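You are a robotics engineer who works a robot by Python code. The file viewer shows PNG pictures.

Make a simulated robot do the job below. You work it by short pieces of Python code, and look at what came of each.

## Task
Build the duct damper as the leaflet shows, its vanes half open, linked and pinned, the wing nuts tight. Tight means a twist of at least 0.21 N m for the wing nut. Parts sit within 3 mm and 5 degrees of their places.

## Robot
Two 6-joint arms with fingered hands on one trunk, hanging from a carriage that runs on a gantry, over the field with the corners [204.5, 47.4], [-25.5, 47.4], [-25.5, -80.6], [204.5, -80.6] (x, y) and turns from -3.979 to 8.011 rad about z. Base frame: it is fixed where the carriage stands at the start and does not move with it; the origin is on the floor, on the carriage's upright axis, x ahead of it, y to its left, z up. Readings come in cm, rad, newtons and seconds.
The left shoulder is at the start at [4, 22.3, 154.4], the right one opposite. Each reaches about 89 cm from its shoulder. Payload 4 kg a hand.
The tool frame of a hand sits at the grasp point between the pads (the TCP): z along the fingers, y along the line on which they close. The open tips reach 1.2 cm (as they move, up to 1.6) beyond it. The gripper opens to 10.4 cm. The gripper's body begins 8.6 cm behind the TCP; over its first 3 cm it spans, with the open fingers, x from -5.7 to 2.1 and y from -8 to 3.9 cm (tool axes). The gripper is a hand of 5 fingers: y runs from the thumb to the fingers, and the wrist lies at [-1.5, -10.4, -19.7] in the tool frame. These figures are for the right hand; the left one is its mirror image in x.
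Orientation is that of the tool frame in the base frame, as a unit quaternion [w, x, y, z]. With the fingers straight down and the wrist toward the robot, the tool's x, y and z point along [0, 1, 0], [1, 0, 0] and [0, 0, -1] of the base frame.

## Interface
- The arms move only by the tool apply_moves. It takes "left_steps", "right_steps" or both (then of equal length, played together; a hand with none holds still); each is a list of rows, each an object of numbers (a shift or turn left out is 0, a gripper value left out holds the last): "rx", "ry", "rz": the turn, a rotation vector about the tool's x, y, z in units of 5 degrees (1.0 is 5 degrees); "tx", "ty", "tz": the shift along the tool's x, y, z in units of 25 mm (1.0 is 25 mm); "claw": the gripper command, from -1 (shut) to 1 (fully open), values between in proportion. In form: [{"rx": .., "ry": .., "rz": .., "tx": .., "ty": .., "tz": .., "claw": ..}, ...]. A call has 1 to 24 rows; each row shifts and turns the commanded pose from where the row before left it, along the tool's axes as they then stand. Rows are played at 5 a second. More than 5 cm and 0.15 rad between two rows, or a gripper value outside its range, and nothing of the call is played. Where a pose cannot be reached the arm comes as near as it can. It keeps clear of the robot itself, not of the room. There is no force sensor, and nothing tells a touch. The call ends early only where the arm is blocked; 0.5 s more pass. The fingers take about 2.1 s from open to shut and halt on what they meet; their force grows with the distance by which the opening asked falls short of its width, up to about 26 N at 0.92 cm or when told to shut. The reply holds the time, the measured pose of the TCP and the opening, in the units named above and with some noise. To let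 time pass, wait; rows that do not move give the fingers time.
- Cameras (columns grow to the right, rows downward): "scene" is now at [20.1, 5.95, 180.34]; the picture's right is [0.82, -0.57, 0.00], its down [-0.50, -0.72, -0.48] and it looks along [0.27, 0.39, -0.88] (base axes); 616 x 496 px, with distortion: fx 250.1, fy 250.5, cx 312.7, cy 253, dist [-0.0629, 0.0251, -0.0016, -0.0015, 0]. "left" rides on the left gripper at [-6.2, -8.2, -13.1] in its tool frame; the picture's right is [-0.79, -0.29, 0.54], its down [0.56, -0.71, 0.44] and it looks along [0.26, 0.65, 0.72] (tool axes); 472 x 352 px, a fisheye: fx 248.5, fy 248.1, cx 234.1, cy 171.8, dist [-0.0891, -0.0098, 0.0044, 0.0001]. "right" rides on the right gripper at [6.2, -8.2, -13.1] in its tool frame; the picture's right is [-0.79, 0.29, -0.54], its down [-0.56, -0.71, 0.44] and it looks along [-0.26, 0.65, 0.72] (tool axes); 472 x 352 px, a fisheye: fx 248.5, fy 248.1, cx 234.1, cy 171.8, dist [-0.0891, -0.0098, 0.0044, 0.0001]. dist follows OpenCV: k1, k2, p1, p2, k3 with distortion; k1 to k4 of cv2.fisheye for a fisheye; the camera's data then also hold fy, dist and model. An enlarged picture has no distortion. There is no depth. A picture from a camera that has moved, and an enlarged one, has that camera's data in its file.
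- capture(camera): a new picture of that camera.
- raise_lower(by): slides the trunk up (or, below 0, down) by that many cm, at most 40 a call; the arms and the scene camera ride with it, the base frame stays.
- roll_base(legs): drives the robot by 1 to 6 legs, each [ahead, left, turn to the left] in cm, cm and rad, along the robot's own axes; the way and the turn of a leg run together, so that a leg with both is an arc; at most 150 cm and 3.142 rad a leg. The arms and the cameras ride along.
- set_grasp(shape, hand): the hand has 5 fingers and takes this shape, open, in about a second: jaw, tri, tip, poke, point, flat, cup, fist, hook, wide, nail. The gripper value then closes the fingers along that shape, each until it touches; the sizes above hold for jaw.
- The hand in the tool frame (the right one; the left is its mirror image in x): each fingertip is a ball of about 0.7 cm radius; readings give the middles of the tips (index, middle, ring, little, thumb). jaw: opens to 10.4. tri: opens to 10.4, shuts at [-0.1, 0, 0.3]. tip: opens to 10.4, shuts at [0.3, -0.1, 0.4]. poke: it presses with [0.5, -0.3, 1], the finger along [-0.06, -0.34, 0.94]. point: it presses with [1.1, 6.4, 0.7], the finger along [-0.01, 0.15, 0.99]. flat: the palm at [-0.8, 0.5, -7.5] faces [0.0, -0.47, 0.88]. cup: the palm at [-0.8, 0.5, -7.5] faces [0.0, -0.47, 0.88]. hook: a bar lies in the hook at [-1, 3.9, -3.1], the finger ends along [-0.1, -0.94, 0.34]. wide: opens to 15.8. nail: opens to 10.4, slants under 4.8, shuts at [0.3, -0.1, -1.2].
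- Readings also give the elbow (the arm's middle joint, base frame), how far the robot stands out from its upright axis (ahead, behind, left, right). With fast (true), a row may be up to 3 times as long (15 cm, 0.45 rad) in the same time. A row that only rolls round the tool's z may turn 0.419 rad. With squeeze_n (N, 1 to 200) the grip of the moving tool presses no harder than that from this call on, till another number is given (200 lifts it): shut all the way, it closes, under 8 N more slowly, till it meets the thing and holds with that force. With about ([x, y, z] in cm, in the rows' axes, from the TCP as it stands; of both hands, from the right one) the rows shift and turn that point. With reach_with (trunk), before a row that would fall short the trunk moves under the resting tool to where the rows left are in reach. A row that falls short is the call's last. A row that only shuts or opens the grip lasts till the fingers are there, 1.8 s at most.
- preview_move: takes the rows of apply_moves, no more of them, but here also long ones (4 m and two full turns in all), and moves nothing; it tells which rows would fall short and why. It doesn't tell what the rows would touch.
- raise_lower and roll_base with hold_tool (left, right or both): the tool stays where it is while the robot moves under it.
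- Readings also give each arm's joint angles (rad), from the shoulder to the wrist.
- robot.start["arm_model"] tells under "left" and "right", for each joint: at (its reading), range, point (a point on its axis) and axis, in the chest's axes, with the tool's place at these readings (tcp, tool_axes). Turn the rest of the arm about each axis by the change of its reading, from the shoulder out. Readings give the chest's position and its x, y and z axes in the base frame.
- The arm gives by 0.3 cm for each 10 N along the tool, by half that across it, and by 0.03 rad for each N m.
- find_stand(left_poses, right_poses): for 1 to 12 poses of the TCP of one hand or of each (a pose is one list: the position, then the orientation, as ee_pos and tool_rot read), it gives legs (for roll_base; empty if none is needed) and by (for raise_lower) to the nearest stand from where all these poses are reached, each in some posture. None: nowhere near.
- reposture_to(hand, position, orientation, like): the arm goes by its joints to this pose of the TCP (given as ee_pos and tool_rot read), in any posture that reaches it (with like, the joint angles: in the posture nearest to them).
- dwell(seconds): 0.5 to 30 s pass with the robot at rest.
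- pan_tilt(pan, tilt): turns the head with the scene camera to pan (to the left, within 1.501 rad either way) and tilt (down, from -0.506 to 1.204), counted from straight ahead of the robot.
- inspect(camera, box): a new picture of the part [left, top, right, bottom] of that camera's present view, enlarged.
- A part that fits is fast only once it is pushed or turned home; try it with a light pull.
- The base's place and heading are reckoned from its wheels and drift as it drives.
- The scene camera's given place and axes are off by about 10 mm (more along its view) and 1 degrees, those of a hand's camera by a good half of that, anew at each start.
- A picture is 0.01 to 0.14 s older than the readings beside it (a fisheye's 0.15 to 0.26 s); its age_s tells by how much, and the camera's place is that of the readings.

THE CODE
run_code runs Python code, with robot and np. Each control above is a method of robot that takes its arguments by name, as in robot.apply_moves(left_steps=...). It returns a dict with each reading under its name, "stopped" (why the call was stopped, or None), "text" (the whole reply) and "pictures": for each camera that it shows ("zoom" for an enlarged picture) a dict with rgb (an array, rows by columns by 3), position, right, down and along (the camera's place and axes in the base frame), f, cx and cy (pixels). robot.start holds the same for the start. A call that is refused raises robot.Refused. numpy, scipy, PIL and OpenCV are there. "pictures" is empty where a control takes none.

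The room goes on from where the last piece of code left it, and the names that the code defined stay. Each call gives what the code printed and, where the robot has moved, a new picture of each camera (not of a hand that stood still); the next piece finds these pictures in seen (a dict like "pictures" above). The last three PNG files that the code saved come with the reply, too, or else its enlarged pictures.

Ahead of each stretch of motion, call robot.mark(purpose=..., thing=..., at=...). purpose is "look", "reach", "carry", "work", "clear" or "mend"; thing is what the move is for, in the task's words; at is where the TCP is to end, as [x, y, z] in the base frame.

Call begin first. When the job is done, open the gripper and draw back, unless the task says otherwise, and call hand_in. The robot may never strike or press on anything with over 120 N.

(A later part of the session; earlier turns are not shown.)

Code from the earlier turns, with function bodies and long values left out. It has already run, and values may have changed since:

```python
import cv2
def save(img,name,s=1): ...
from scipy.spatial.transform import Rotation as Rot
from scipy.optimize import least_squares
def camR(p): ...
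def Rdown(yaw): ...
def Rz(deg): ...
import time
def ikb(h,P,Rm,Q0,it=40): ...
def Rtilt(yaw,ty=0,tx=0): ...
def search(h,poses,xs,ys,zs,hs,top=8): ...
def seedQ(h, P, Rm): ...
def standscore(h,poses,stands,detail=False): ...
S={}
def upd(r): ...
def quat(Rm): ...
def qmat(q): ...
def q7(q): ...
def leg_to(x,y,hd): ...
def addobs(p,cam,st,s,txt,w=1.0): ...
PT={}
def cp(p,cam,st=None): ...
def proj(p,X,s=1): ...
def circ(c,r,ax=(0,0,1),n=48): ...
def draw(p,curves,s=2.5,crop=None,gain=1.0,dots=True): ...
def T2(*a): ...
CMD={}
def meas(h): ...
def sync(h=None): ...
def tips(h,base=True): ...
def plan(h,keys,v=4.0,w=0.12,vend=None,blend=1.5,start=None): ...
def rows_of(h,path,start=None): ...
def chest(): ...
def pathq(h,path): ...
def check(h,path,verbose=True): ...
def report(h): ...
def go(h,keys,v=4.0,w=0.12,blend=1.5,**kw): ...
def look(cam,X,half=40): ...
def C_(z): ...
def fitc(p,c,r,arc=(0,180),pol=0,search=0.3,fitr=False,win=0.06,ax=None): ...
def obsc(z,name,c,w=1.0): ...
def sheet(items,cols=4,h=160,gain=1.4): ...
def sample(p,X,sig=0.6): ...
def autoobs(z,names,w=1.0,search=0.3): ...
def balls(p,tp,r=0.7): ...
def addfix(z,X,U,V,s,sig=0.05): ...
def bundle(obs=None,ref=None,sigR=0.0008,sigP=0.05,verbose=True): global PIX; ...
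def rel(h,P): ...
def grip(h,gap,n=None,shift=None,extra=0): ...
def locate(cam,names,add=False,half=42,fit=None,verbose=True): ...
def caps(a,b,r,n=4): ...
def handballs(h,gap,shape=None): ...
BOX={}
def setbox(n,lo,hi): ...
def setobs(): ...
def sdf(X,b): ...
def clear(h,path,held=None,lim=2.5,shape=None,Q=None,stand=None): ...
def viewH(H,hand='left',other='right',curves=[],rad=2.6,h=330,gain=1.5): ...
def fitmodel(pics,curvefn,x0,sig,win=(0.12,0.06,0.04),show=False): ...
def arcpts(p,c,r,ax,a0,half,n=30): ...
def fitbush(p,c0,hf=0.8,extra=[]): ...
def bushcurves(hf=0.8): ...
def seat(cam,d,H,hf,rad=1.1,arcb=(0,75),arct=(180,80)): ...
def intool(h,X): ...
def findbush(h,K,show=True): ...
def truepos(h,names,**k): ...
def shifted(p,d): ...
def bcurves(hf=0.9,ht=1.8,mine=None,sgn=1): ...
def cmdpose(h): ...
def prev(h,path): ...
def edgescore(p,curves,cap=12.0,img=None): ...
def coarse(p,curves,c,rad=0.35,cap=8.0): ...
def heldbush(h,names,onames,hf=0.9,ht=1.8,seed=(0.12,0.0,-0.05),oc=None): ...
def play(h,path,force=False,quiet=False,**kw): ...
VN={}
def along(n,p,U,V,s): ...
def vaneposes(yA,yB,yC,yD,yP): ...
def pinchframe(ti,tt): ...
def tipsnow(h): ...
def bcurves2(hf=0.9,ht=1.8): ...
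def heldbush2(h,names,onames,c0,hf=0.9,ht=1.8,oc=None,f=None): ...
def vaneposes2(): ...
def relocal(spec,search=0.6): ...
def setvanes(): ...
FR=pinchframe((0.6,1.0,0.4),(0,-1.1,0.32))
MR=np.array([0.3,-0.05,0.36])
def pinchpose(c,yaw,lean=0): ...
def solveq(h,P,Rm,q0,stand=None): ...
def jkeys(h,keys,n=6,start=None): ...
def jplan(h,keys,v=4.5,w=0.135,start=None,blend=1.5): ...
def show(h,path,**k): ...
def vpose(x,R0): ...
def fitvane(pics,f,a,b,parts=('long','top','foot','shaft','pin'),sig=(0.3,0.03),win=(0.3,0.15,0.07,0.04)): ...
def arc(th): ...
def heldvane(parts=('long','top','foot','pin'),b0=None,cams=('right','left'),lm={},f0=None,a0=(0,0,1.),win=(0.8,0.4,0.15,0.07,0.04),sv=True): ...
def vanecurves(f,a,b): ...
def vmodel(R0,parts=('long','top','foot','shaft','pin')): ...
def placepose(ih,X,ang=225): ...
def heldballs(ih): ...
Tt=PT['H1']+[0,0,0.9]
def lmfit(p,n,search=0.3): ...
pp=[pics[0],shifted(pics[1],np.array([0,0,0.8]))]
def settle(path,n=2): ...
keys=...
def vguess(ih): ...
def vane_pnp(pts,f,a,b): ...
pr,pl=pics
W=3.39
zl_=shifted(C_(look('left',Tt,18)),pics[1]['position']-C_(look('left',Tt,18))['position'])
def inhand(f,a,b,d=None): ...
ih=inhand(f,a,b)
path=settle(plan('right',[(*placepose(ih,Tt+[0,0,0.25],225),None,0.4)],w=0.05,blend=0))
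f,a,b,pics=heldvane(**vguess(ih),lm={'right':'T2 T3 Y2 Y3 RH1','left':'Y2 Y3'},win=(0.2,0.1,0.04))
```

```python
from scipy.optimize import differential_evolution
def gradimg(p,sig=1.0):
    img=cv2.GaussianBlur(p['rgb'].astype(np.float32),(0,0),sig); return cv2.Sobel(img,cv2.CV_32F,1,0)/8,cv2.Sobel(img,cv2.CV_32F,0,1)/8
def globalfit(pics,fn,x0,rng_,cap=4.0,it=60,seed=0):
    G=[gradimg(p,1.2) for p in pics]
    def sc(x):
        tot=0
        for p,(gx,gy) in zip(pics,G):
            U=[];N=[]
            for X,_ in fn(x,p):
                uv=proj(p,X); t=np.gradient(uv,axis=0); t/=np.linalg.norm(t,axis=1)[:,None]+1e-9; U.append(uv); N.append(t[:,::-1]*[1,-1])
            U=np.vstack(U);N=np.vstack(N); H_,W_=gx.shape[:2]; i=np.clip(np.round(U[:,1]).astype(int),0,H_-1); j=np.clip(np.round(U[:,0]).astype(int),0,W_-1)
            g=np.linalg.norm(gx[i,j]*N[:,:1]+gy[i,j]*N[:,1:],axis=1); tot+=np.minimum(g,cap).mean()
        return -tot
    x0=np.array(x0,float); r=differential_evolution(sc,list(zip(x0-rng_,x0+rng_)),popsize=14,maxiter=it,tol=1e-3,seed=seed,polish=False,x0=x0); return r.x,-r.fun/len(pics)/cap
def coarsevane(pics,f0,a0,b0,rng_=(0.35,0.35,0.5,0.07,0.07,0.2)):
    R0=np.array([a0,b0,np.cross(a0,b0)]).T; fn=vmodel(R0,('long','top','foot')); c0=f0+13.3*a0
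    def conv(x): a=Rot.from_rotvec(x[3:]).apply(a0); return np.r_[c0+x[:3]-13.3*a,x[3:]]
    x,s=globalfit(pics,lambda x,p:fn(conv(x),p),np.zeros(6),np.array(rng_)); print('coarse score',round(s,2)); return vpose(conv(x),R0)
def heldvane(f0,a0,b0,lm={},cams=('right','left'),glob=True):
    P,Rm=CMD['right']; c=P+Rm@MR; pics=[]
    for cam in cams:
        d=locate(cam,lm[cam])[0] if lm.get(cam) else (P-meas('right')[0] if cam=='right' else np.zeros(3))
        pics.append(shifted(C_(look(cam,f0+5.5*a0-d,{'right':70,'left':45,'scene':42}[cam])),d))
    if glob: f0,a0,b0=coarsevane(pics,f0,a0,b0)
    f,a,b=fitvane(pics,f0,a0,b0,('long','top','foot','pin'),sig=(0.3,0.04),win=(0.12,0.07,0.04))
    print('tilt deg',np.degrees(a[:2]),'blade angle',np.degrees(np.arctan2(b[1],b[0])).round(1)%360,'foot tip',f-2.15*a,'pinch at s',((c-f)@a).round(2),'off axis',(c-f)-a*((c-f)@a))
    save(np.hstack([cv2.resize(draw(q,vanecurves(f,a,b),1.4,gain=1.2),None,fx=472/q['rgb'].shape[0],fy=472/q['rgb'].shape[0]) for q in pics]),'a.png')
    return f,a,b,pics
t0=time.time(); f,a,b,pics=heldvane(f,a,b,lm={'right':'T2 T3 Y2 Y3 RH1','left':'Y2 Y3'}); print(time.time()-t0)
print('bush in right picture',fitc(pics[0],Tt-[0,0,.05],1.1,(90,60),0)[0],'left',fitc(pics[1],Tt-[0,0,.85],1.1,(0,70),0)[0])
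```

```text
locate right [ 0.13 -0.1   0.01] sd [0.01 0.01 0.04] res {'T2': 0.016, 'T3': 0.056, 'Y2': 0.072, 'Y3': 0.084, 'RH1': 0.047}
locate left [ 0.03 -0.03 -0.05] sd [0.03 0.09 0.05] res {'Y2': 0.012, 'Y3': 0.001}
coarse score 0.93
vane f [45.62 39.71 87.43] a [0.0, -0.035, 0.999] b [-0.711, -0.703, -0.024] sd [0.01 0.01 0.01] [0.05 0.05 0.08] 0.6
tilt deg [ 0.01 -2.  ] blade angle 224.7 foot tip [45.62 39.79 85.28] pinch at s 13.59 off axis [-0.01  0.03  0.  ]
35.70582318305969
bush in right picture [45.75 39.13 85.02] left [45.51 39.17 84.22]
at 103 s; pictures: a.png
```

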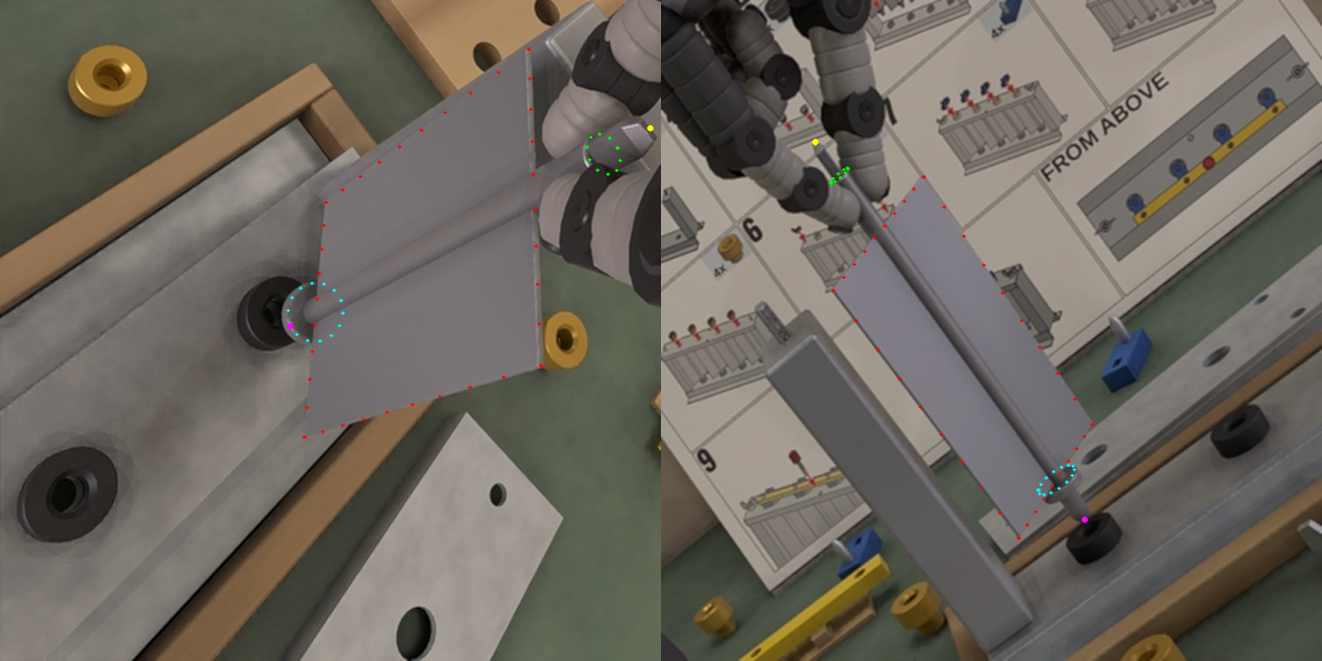

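```python
def dwell(s): upd(robot.dwell(seconds=s))
def globalfit(pics,fn,x0,rng_,cap=4.0,it=30,seed=0,pop=10):
    G=[gradimg(p,1.3) for p in pics]; RM=[camR(p) for p in pics]
    def sc(x):
        tot=0
        for p,(gx,gy),Rc in zip(pics,G,RM):
            cv=fn(x,p); X=np.vstack([c for c,_ in cv]); Xc=(X-p['position'])@Rc; U=p['f']*Xc[:,:2]/Xc[:,2:]+[p['cx'],p['cy']]
            t=np.diff(U,axis=0); ends=np.cumsum([len(c) for c,_ in cv])[:-1]-1; t[ends]=t[ends-1]; t/=np.linalg.norm(t,axis=1)[:,None]+1e-9; U=U[:-1]
            H_,W_=gx.shape[:2]; i=np.clip(np.round(U[:,1]).astype(int),0,H_-1); j=np.clip(np.round(U[:,0]).astype(int),0,W_-1)
            g=np.linalg.norm(gx[i,j]*t[:,1:]-gy[i,j]*t[:,:1],axis=1); tot+=np.minimum(g,cap).mean()
        return -tot
    x0=np.array(x0,float); r=differential_evolution(sc,list(zip(x0-rng_,x0+rng_)),popsize=pop,maxiter=it,tol=1e-3,seed=seed,polish=False,x0=x0); return r.x,-r.fun/len(pics)/cap
dwell(1.5); report('right')
t0=time.time(); f,a,b,pics=heldvane(f-[0,0.4,0],np.array([0,-0.01,1.]),b,lm={'right':'T2 T3 Y2 Y3 RH1','left':'Y2 Y3'}); print(time.time()-t0)
```

```text
right t 104.4 P [ 45.58  39.58 101.22] dP [ 0.1   0.07 -0.18] dR [-0.14  0.01 -0.1 ] gap 0.32 chest z 149.02
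locate right [ 0.05 -0.07 -0.  ] sd [0.01 0.01 0.04] res {'T2': 0.014, 'T3': 0.021, 'Y2': 0.011, 'Y3': 0.02, 'RH1': 0.037}
locate left [ 0.02 -0.01 -0.02] sd [0.03 0.09 0.05] res {'Y2': 0.008, 'Y3': 0.007}
coarse score 0.96
vane f [45.71 39.25 87.44] a [-0.01, 0.003, 1.0] b [-0.711, -0.703, -0.023] sd [0.01 0.01 0.01] [0.05 0.05 0.1 ] 0.5
tilt deg [-0.6   0.15] blade angle 224.7 foot tip [45.73 39.24 85.29] pinch at s 13.58 off axis [ 0.04 -0.02 -0.  ]
19.989198684692383
at 104 s; pictures: scene, a.png
```

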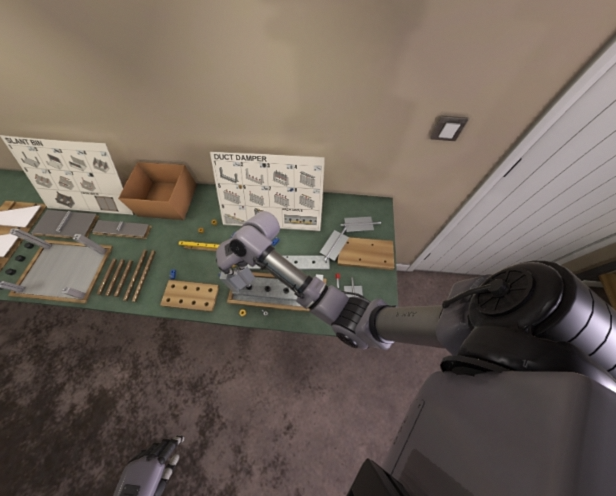

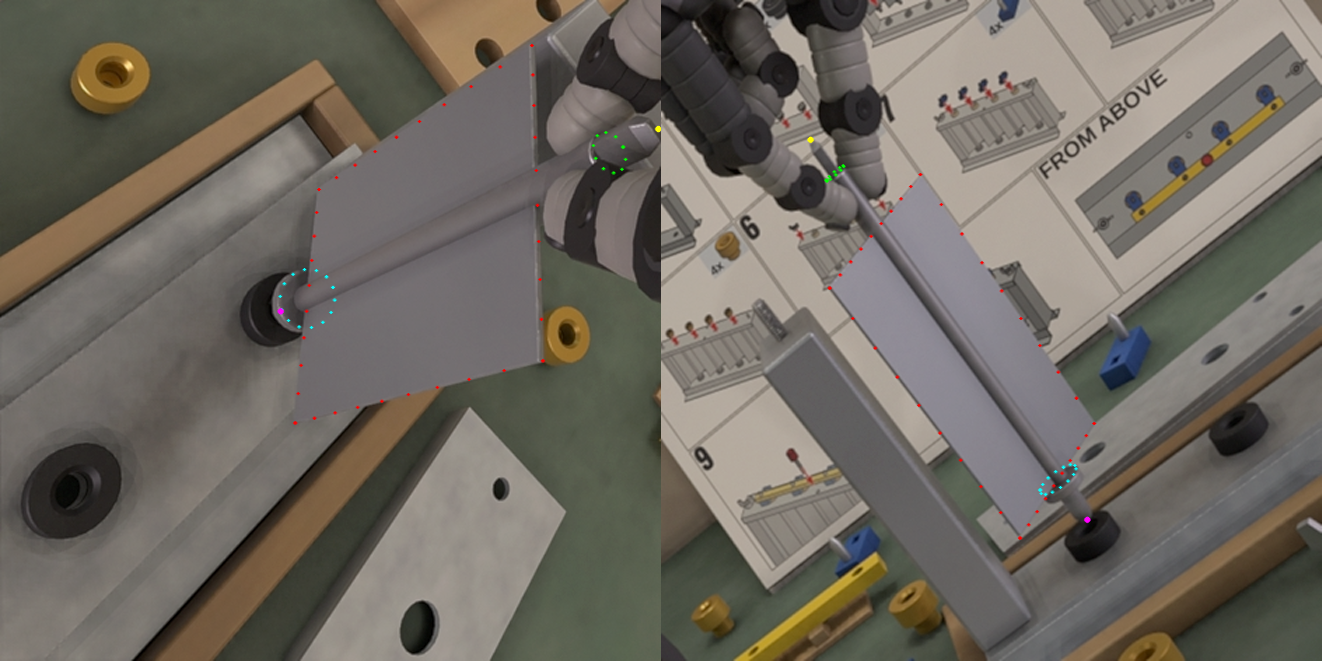

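```python
P,Rm=CMD['right']; sh=np.array([-0.21,-0.04,0])
path=[(P+sh*t+[0,0,dz],Rm,None) for t,dz in((0.3,0),(0.65,-0.03),(0.9,-0.1),(1,-0.25),(1,-0.45),(1,-0.65))]
play('right',settle(path))
def footview(Tt,extra=[]):
    its=[(C_(look(cam,Tt+[0,0,0.8],hf)),[circ(Tt-[0,0,.05],1.1,n=24)]+extra,Tt+[0,0,0.8],2.6) for cam,hf in(('right',30),('left',20),('scene',20))]
    save(sheet(its,3,230),'b.png')
footview(Tt)
```

```text
right t 106.1 P [ 45.37  39.41 100.64] dP [ 0.1  -0.06 -0.11] dR [-0.14  0.01 -0.1 ] gap 0.32 chest z 149.02
at 106 s; pictures: scene, right, b.png
```

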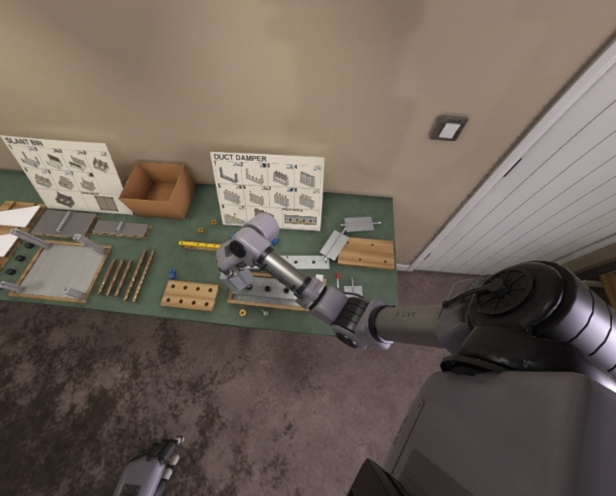

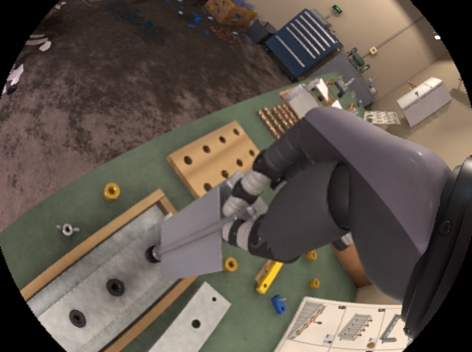

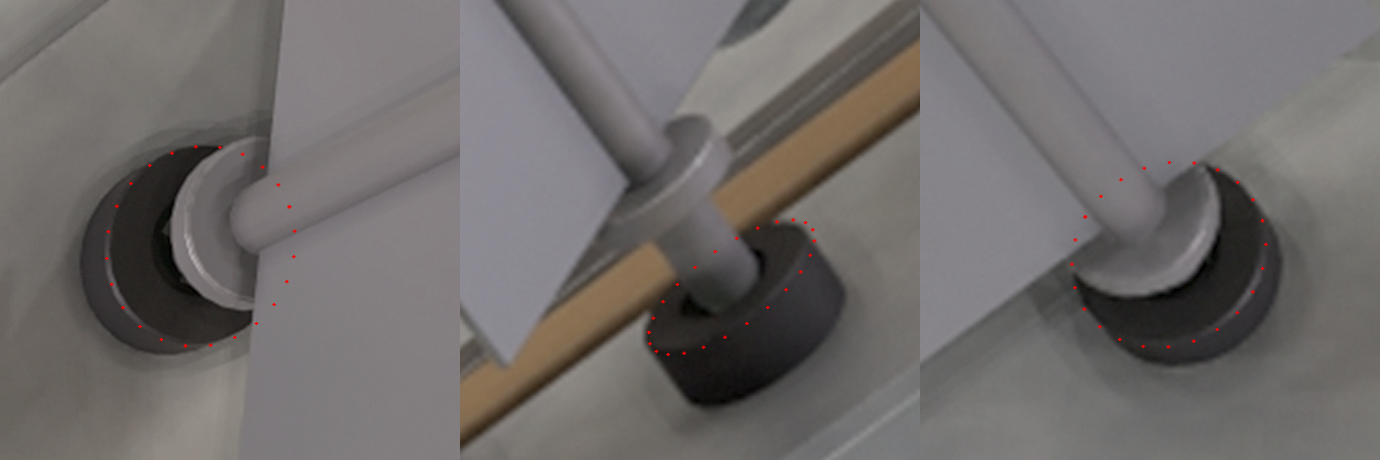

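```python
P,Rm=CMD['right']; sh=np.array([0.11,-0.03,0])
play('right',settle([(P+sh*t+[0,0,dz],Rm,None) for t,dz in((0.5,-0.35),(1,-0.7),(1,-1.05),(1,-1.35))],1))
footview(Tt,[circ(Tt+[0,0,0.4],0.9,n=24)])
```

```text
right t 107.2 P [45.41 39.44 99.36] dP [ 0.03  0.   -0.04] dR [-0.14  0.01 -0.  ] gap 0.32 chest z 149.02
at 107 s; pictures: scene, right, b.png
```

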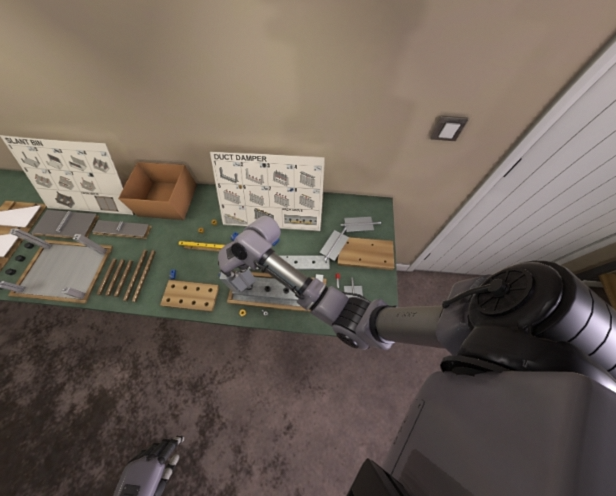

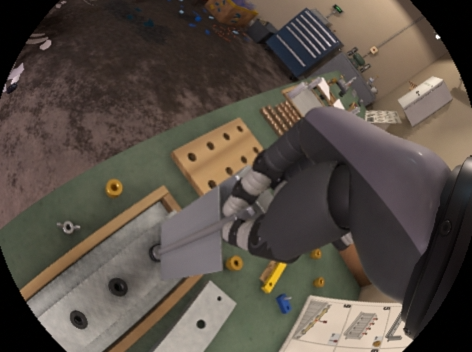

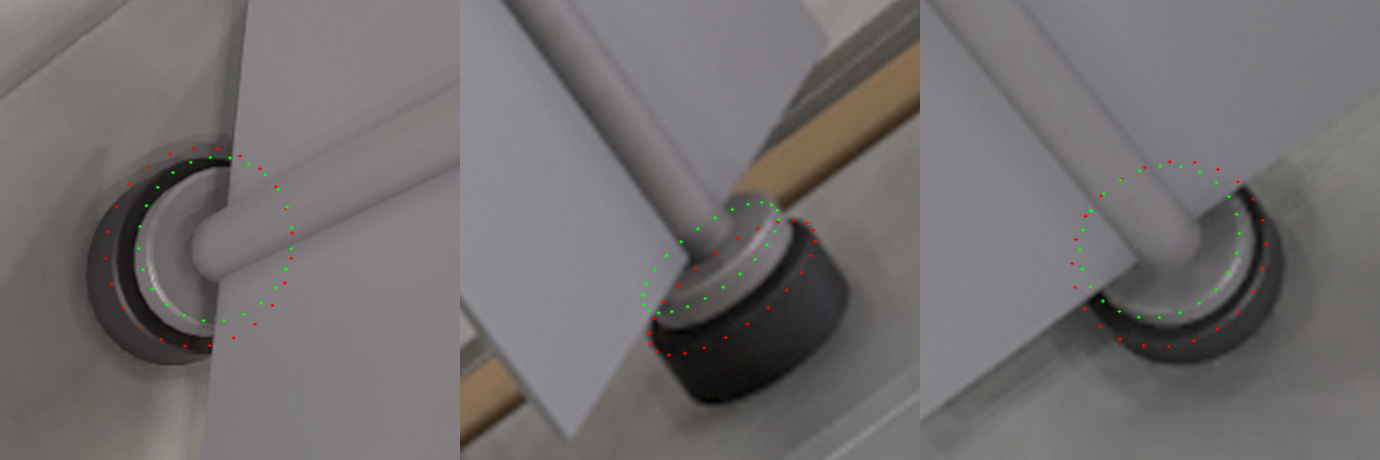

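```python
def addvane(i,ang=45):
    c=PT['H%d'%i]; BOX['blade%d'%i]=(np.array([c[0],c[1],91.4]),Rz(ang),np.array([3.4,0.1,6.0])); setbox('shaft%d'%i,(c[0]-.4,c[1]-.4,85),(c[0]+.4,c[1]+.4,101.2))
def release_up(h,gap,dz=4.0):
    P,Rm=CMD[h]; return [(P,Rm,gap),(P+[0,0,0.8],Rm,gap),(P+[0,0,dz*0.6],Rm,gap)]
v=VN['B']; Gc=v['f']+13.3*v['a']-[0,0,0.05]; yV=np.degrees(np.arctan2(v['a'][1],v['a'][0]))+90; G,Rg=pinchpose(Gc,yV); print(Gc,yV)
robot.mark(purpose='clear',thing='vane 1',at=[45.4,39.4,104])
P,Rm=CMD['right']; play('right',release_up('right',3.0),quiet=True); addvane(1); del BOX['vaneB']
robot.mark(purpose='reach',thing='vane 2',at=[float(a) for a in G])
path=settle(jplan('right',[(P+[0.5,0.5,5.5],None,None,3),((58,50,104),Rdown(190),None,None,1),(G+[-1,-1,8],Rg,2.6,None,1),(G+[0,0,3.2],None,None,2.5),(G+[0,0,2.2],None,None,0.8)]),1)
show('right',path,lim=2.5); play('right',path)
z=look('left',PT['H1']+[0,0,9],45); Tt=PT['H1']+[0,0,0.9]
f,a,b=fitvane([C_(z),C_(look('scene',PT['H1']+[0,0,9],42))],Tt+[0,0,0.35],np.array([0,0,1.]),np.array([.707,.707,0]),('long','top','foot'),win=(0.3,0.15,0.07)); print('vane 1 tilt',np.degrees(a[:2]),'angle',np.degrees(np.arctan2(b[1],b[0])))
z2=look('right',Gc-3*v['a'],110); save(np.hstack([draw(C_(z),vanecurves(f,a,b),1.5),draw(C_(z2),vanecurves(v['f'],v['a'],v['b']),1.5)]),'a.png')
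```

```text
[79.4  66.58 84.41] 153.60788002905662
rows 17 err 0.01 margins [0.96 0.09 0.77 2.15 0.57 2.12] min|q6| 0.5 max dq [0.06 0.12 0.1  0.09 0.12 0.13] end q [-0.1   0.6   1.21  0.67 -0.5  -0.01]
clear {'fingers-shaft1': (1.4, 0), 'thumb-shaft1': (1.8, 0), 'thumb-rack': (2.0, 16)}
['every row is in reach']
[[45.7, 39.7, 103.3], [53.9, 47.1, 103.7], [62.0, 53.6, 100.0], [70.6, 60.3, 94.8], [79.0, 66.2, 90.9], [79.6, 66.8, 87.0]]
right t 112.9 P [79.4  66.96 87.03] dP [-0.18  0.13  0.06] dR [-0.08 -0.12 -0.02] gap 2.62 chest z 149.02
vane f [45.51 39.28 85.46] a [0.0, -0.003, 1.0] b [0.711, 0.703, 0.002] sd [0.01 0.01 0.01] [0.07 0.06 0.1 ] 0.42
vane 1 tilt [ 0.01 -0.16] angle 44.63826855019068
at 113 s; pictures: scene, right, a.png
```

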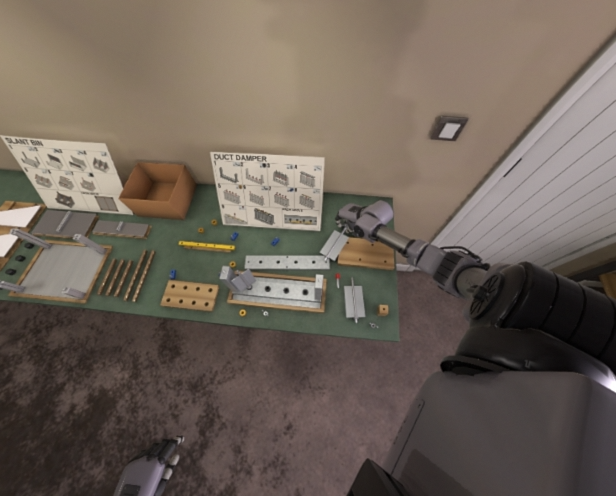

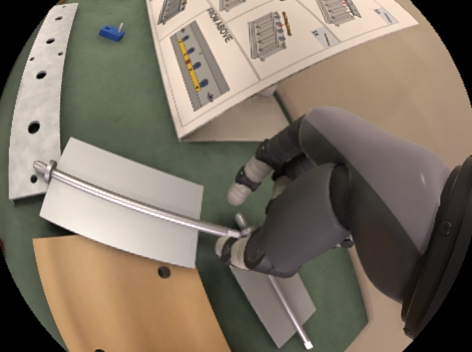

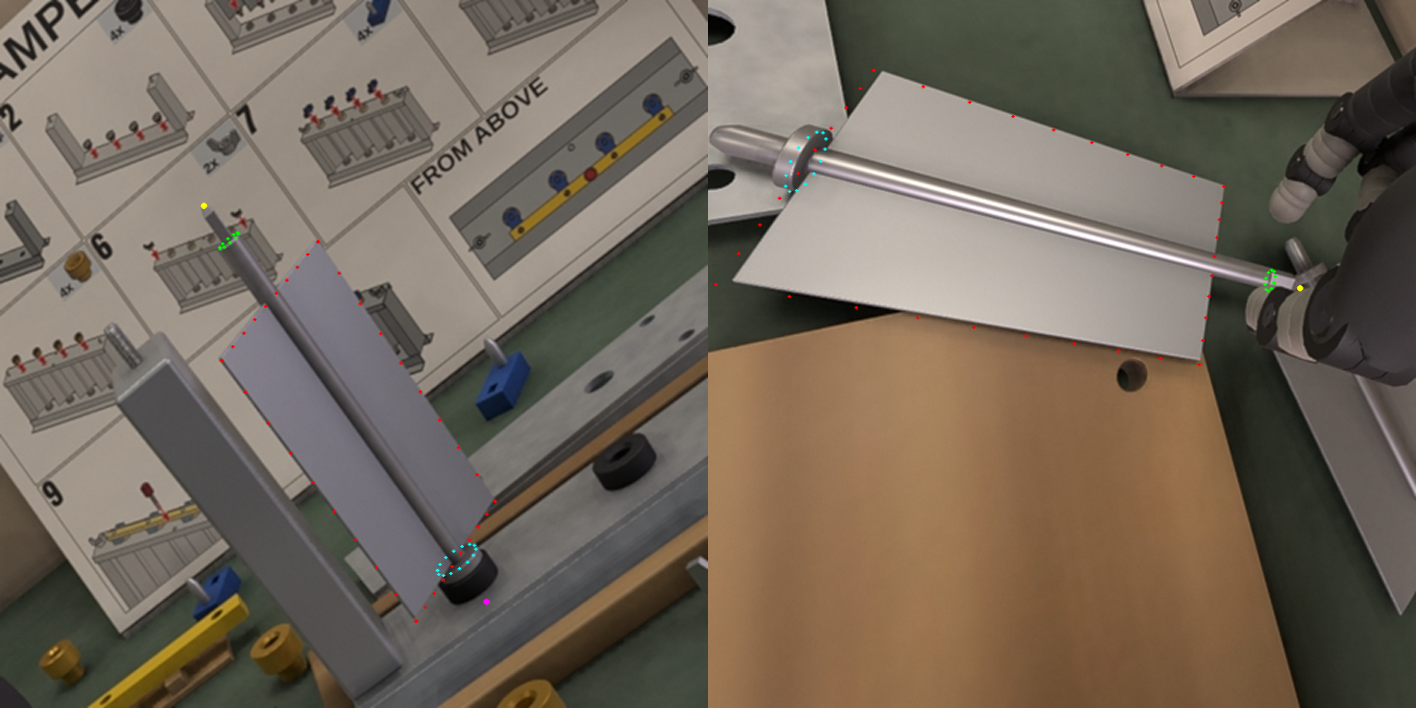

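```python
tip1=f+15.0*a
def flatcurves(c,ang=90):
    u=np.array([np.cos(np.radians(ang)),np.sin(np.radians(ang)),0]); w=np.array([-u[1],u[0],0]); L=lambda p,q:np.linspace(p,q,6)
    return [np.vstack([L(c+s*0.33*u+t*0.21*w+[0,0,-0.7],c+s*0.33*u+t*0.21*w+[0,0,0.3]) for s in(1,-1) for t in(1,-1)])]
its=[(C_(look(cam,tip1,20)),[],tip1,1.5) for cam in('scene','left')]
save(np.vstack([sheet(its,2,200),sheet([(p,flatcurves(tip1),c,r) for p,_,c,r in its],2,200)]),'a.png')
d,_=locate('right','B1 RH4 RH3'); 
fB,aB,bB=fitvane([shifted(C_(z2),d)],v['f'],v['a'],v['b'],('long','top','foot','shaft'),sig=(0.1,0.01)); print(fB+13.3*aB,Gc,meas('right')[0]+d-CMD['right'][0])
```

```text
locate right [ 0.08 -0.19  0.25] sd [0.02 0.01 0.03] res {'B1': 0.016, 'RH4': 0.018, 'RH3': 0.019}
vane f [73.46 54.66 84.13] a [0.442, 0.897, 0.021] b [0.897, -0.442, 0.003] sd [0.01 0.01 0.03] [0.21 0.13 0.07] 0.2
[79.34 66.58 84.41] [79.4  66.58 84.41] [-0.1  -0.06  0.32]
at 113 s; pictures: a.png
```

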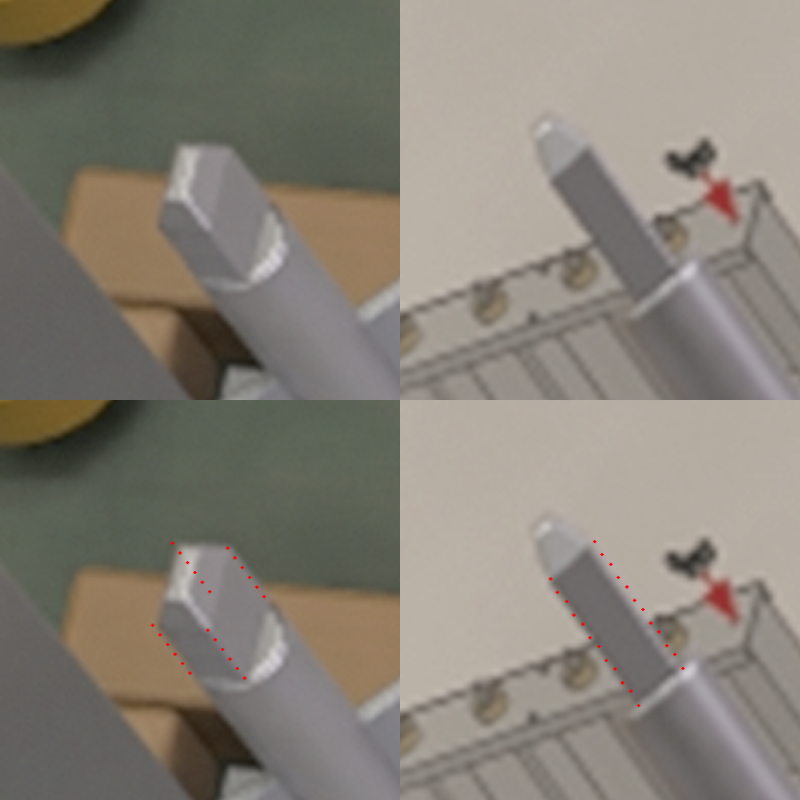

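```python
def standup(Gc,a,yaw,zs,shift=0.0,lift=3.0,yaw2=None):
    "arc about the foot, which rests at height zs"
    ah=a*[1,1,0]; ah/=np.linalg.norm(ah); L0=15.45; Fo=Gc-L0*a; t0=np.degrees(np.arcsin(a[2])); out=[]
    for th in(2,5,9,14,20,27,35,43,51,59,67,74,80,85,88,90):
        k=np.clip(th/22,0,1); t=np.radians(t0+(90-t0)*th/90); L=L0-0.3*np.clip((th-35)/55,0,1); c=Fo+shift*k*ah; c[2]=Fo[2]+k*(zs+0.35-Fo[2])
        X=c+L*(np.cos(t)*ah+np.sin(t)*np.array([0,0,1.])); yw=yaw if yaw2 is None else yaw+(yaw2-yaw)*np.clip((th-70)/20,0,1); out.append((*pinchpose(X,yw),None))
    for dz in np.array([0.1,0.35,0.7,1.0])*lift: out.append((*pinchpose(X+[0,0,dz],yw),None))
    return out
Gc=fB+13.3*aB+[0,0,-0.03]; G,Rg=pinchpose(Gc,yV)
go('right',[(G+[0,0,1.0],Rg,1.8,1.0),(G,None,None,0.6)],blend=0,quiet=True)
grip('right',0,5)
z=look('right',Gc,45); save(draw(C_(z),balls(C_(z),tips('right')[[0,4]]),1.0,gain=1.2),'b.png')
```

```text
right t 115.5 P [79.61 66.8  84.82] dP [ 0.09 -0.03  0.08] dR [-0.08 -0.12 -0.12] gap 0.15 chest z 149.02
[[0.57, 0.73, 0.31], [-1.01, -0.47, -5.22], [-2.62, -0.73, -6.04], [-4.16, -0.91, -6.48], [-0.06, -0.97, 0.28]]
at 115 s; pictures: scene, right, b.png
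```

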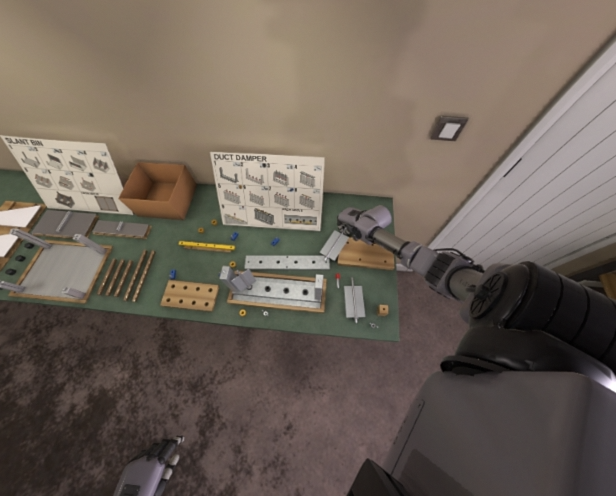

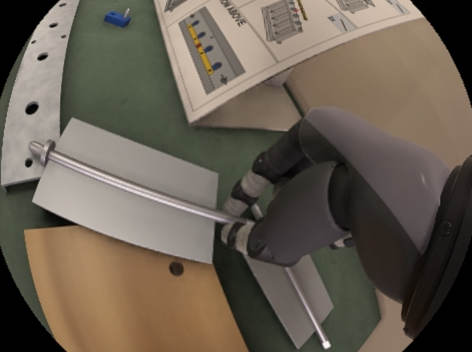

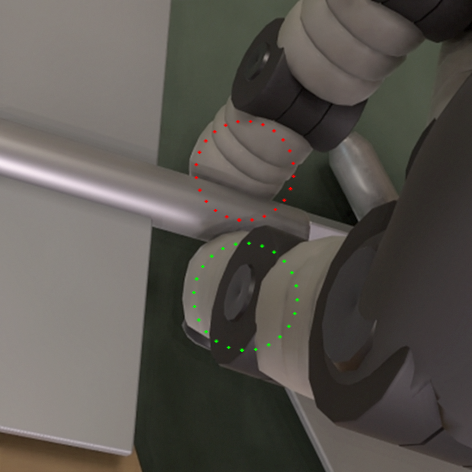

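```python
robot.mark(purpose='carry',thing='vane 2',at=[52.5,39.2,99.3])
path=standup(Gc,aB,yV,83.25,0.7,lift=2.8); check('right',path); play('right',settle(path,1))
P,Rm=CMD['right']; c=P+Rm@MR
f,a,b,pics=heldvane(c-[0,0,13.4],np.array([0,0,1.]),(Rm@FR)[:,1],cams=('right',))
```

```text
rows 20 err 0.02 margins [0.8  0.67 0.49 2.16 1.01 2.45] min|q6| 0.47 max dq [0.04 0.04 0.09 0.05 0.05 0.09] end q [-0.35  0.57  2.02  0.2  -1.    0.55]
right t 120.1 P [ 73.16  53.55 101.81] dP [ 0.17 -0.06 -0.1 ] dR [-0.08 -0.12 -0.12] gap 0.09 chest z 149.02
coarse score 0.96
vane f [72.34 52.13 88.45] a [0.038, 0.082, 0.996] b [-0.91, 0.415, 0.0] sd [0.01 0.02 0.03] [0.07 0.05 0.12] 0.34
tilt deg [2.17 4.71] blade angle 155.5 foot tip [72.26 51.95 86.31] pinch at s 13.16 off axis [-0.02  0.15 -0.01]
at 120 s; pictures: scene, right, a.png
```

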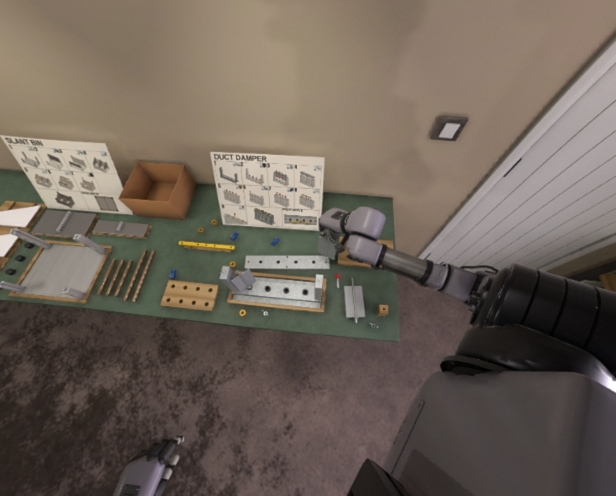

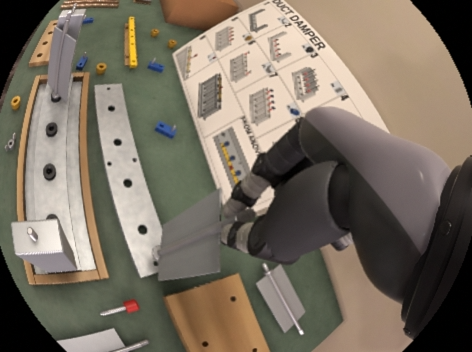

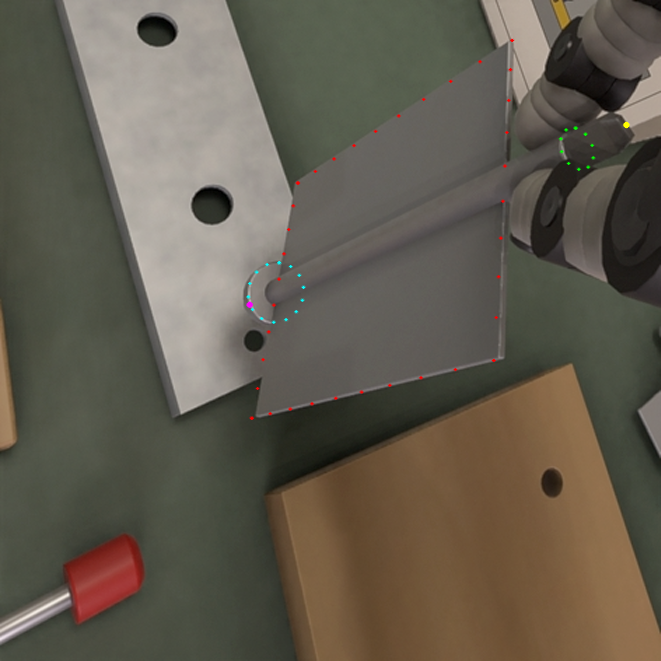

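```python
def nominal_ih(a,b,s=13.4,k=0.4):
    P,Rm=CMD['right']; a2=np.array([a[0]*k,a[1]*k,1.]); a2/=np.linalg.norm(a2); b2=b-a2*(a2@b); b2/=np.linalg.norm(b2); c=P+Rm@MR
    return inhand(c-s*a2,a2,b2)
ih=nominal_ih(a,b); Tt=PT['H2']+[0,0,0.9]
keys=[(*placepose(ih,(66,50.5,86.7),180),None,2.6),(*placepose(ih,(56,46.5,86.7),220),None,3),(*placepose(ih,(Tt[0]+.6,Tt[1]+2,86.4),225),None,2),(*placepose(ih,(Tt[0]+.1,Tt[1]+.4,85.8),225),None,0.9),(*placepose(ih,Tt+[0,0,0.45],225),None,0.3)]
path=plan('right',keys,w=0.13,blend=3); print(len(path)); clear('right',path,held=heldballs(ih),lim=2)
play('right',path,squeeze_n=12); dwell(1.0)
f,a,b,pics=heldvane(**vguess(ih),lm={'right':'T3 T4 Y2 RH1 RH2','left':'Y2 Y3'}); print(Tt)
```

```text
18
clear {'held-frame': (1.3, 17)}
right t 124.0 P [ 52.45  39.58 101.35] dP [ 0.13  0.14 -0.08] dR [0.04 0.19 0.26] gap 0.07 chest z 149.02
locate right [0.02 0.11 0.06] sd [0.01 0.01 0.04] res {'T3': 0.025, 'T4': 0.027, 'Y2': 0.016, 'RH1': 0.017, 'RH2': 0.011}
locate left [ 0.01 -0.01 -0.02] sd [0.03 0.09 0.05] res {'Y2': 0.009, 'Y3': 0.009}
coarse score 0.96
vane f [53.28 39.39 87.54] a [-0.055, -0.001, 0.999] b [-0.661, -0.749, -0.037] sd [0.01 0.01 0.01] [0.04 0.04 0.06] 0.34
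tilt deg [-3.13 -0.04] blade angle 228.6 foot tip [53.4  39.39 85.4 ] pinch at s 13.54 off axis [-0.06 -0.18 -0.  ]
[52.49 39.19 85.06]
at 125 s; pictures: scene, right, a.png
```

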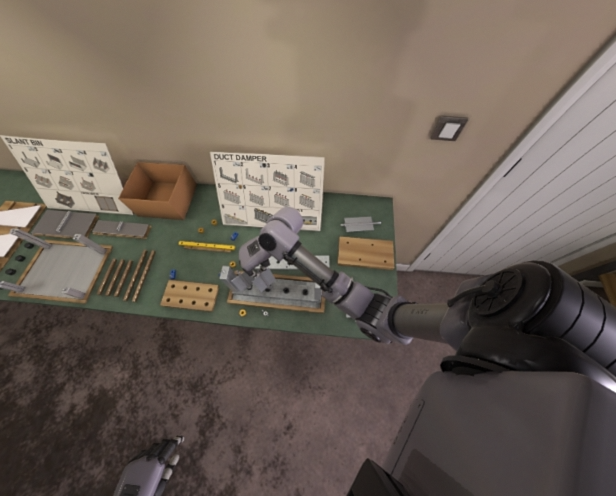

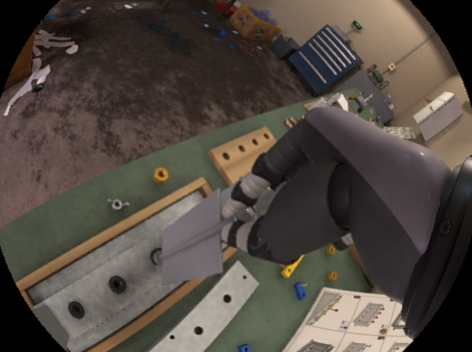

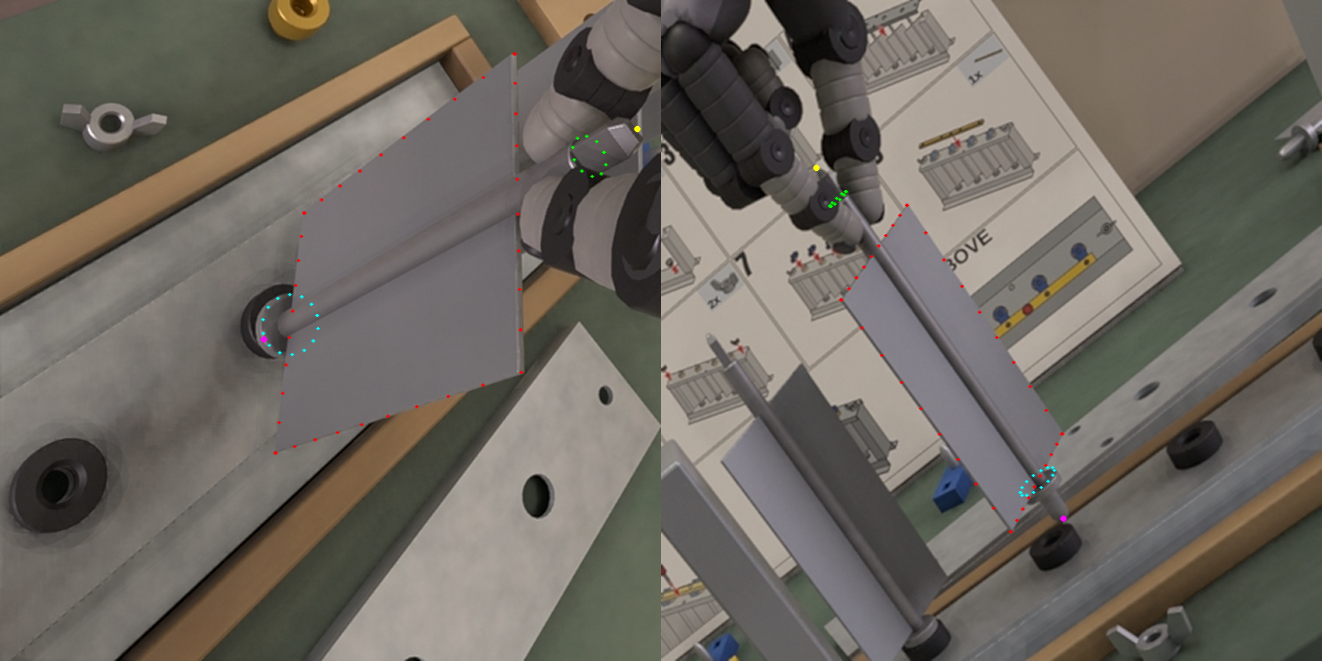

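```python
dwell(0.9)
f2,a2,b2,pics=heldvane(f,a,b,lm={'right':'T3 T4 Y2 RH1 RH2','left':'Y2 Y3'})
```

```text
locate right [0.02 0.11 0.06] sd [0.01 0.01 0.04] res {'T3': 0.025, 'T4': 0.027, 'Y2': 0.016, 'RH1': 0.02, 'RH2': 0.012}
locate left [ 0.02 -0.01 -0.02] sd [0.03 0.09 0.05] res {'Y2': 0.008, 'Y3': 0.01}
coarse score 0.96
vane f [53.28 39.43 87.54] a [-0.055, -0.003, 0.998] b [-0.66, -0.75, -0.039] sd [0.01 0.01 0.01] [0.04 0.04 0.06] 0.34
tilt deg [-3.14 -0.2 ] blade angle 228.6 foot tip [53.4  39.43 85.39] pinch at s 13.55 off axis [-0.05 -0.19 -0.  ]
at 126 s; pictures: scene, a.png
```

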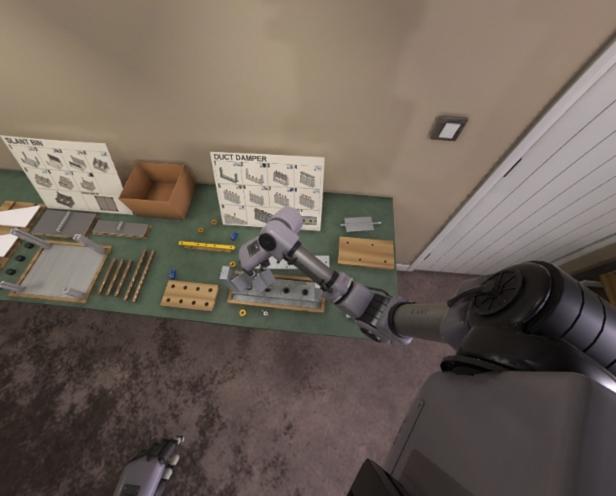

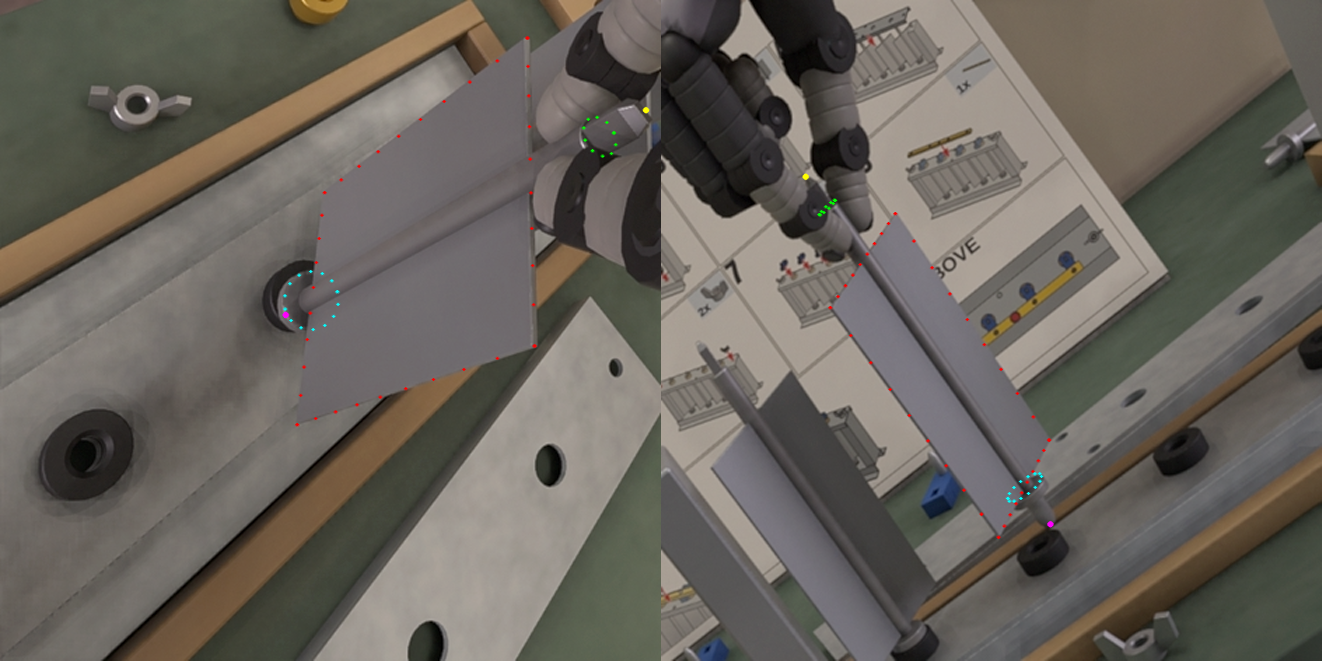

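```python
def tip_in(f,a,Tt,depth=0.5):
    P,Rm=CMD['right']; ft=f-2.15*a; sh=np.r_[(Tt-ft)[:2],0]; n=int(np.clip(3+np.linalg.norm(sh)*4,4,8)); dz=ft[2]-Tt[2]
    s=(1-np.cos(np.pi*np.arange(1,n+1)/n))/2; path=[(P+sh*t+[0,0,-max(0,dz-0.15)*t],Rm,None) for t in s]
    path+=[(P+sh+[0,0,-dz-depth*t],Rm,None) for t in(-0.2,0.15,0.55,1)]
    return settle(path,1),sh+[0,0,-dz-depth]
f,a,b=f2,a2,b2; ih=inhand(f,a,b); path,mv=tip_in(f,a,Tt); play('right',path); footview(Tt)
```

```text
right t 128.2 P [ 51.39  39.35 100.45] dP [-0.02  0.15 -0.15] dR [0.04 0.19 0.26] gap 0.07 chest z 149.02
at 128 s; pictures: scene, right, b.png
```

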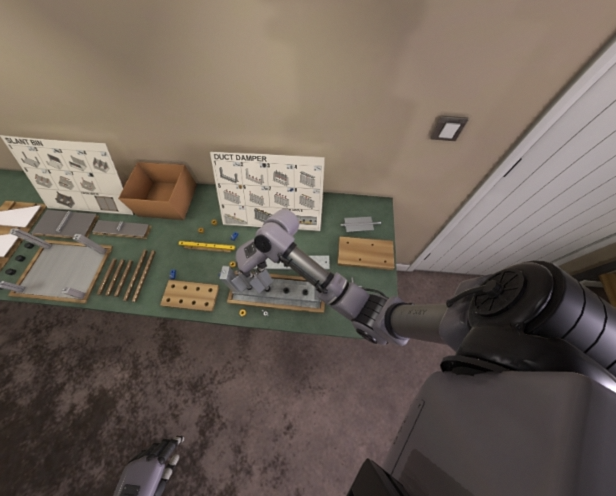

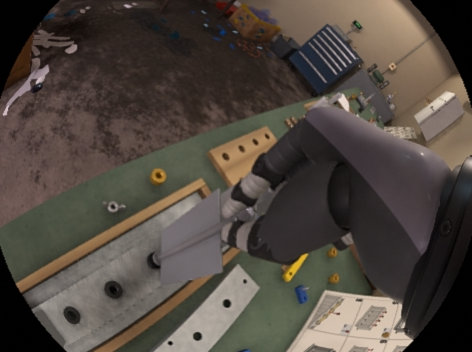

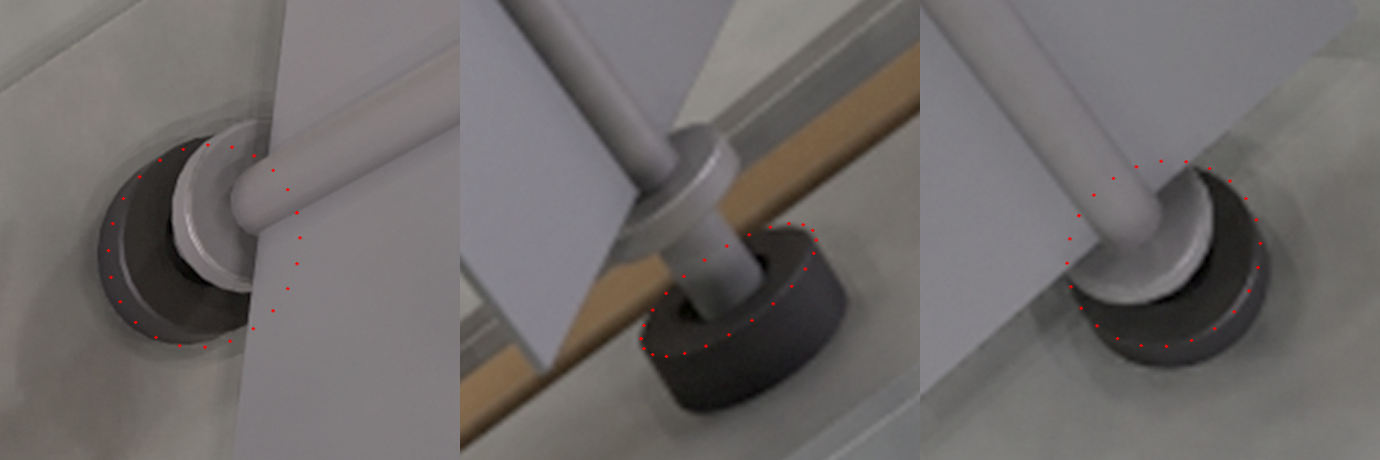

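```python
def seat_vane(ih,Tt):
    path=plan('right',[(*placepose(ih,Tt-[0,0,0.75],225),None,0.35),(*placepose(ih,Tt-[0,0,1.75],225),None,0.35)],w=0.03,blend=0); play('right',settle(path,1))
    footview(Tt,[circ(Tt+[0,0,0.35],0.9,n=24)])
seat_vane(ih,Tt)
```

```text
right t 129.8 P [52.22 39.32 99.25] dP [-0.07  0.05 -0.14] dR [-0.17  0.01  0.24] gap 0.07 chest z 149.02
at 130 s; pictures: scene, right, b.png
```

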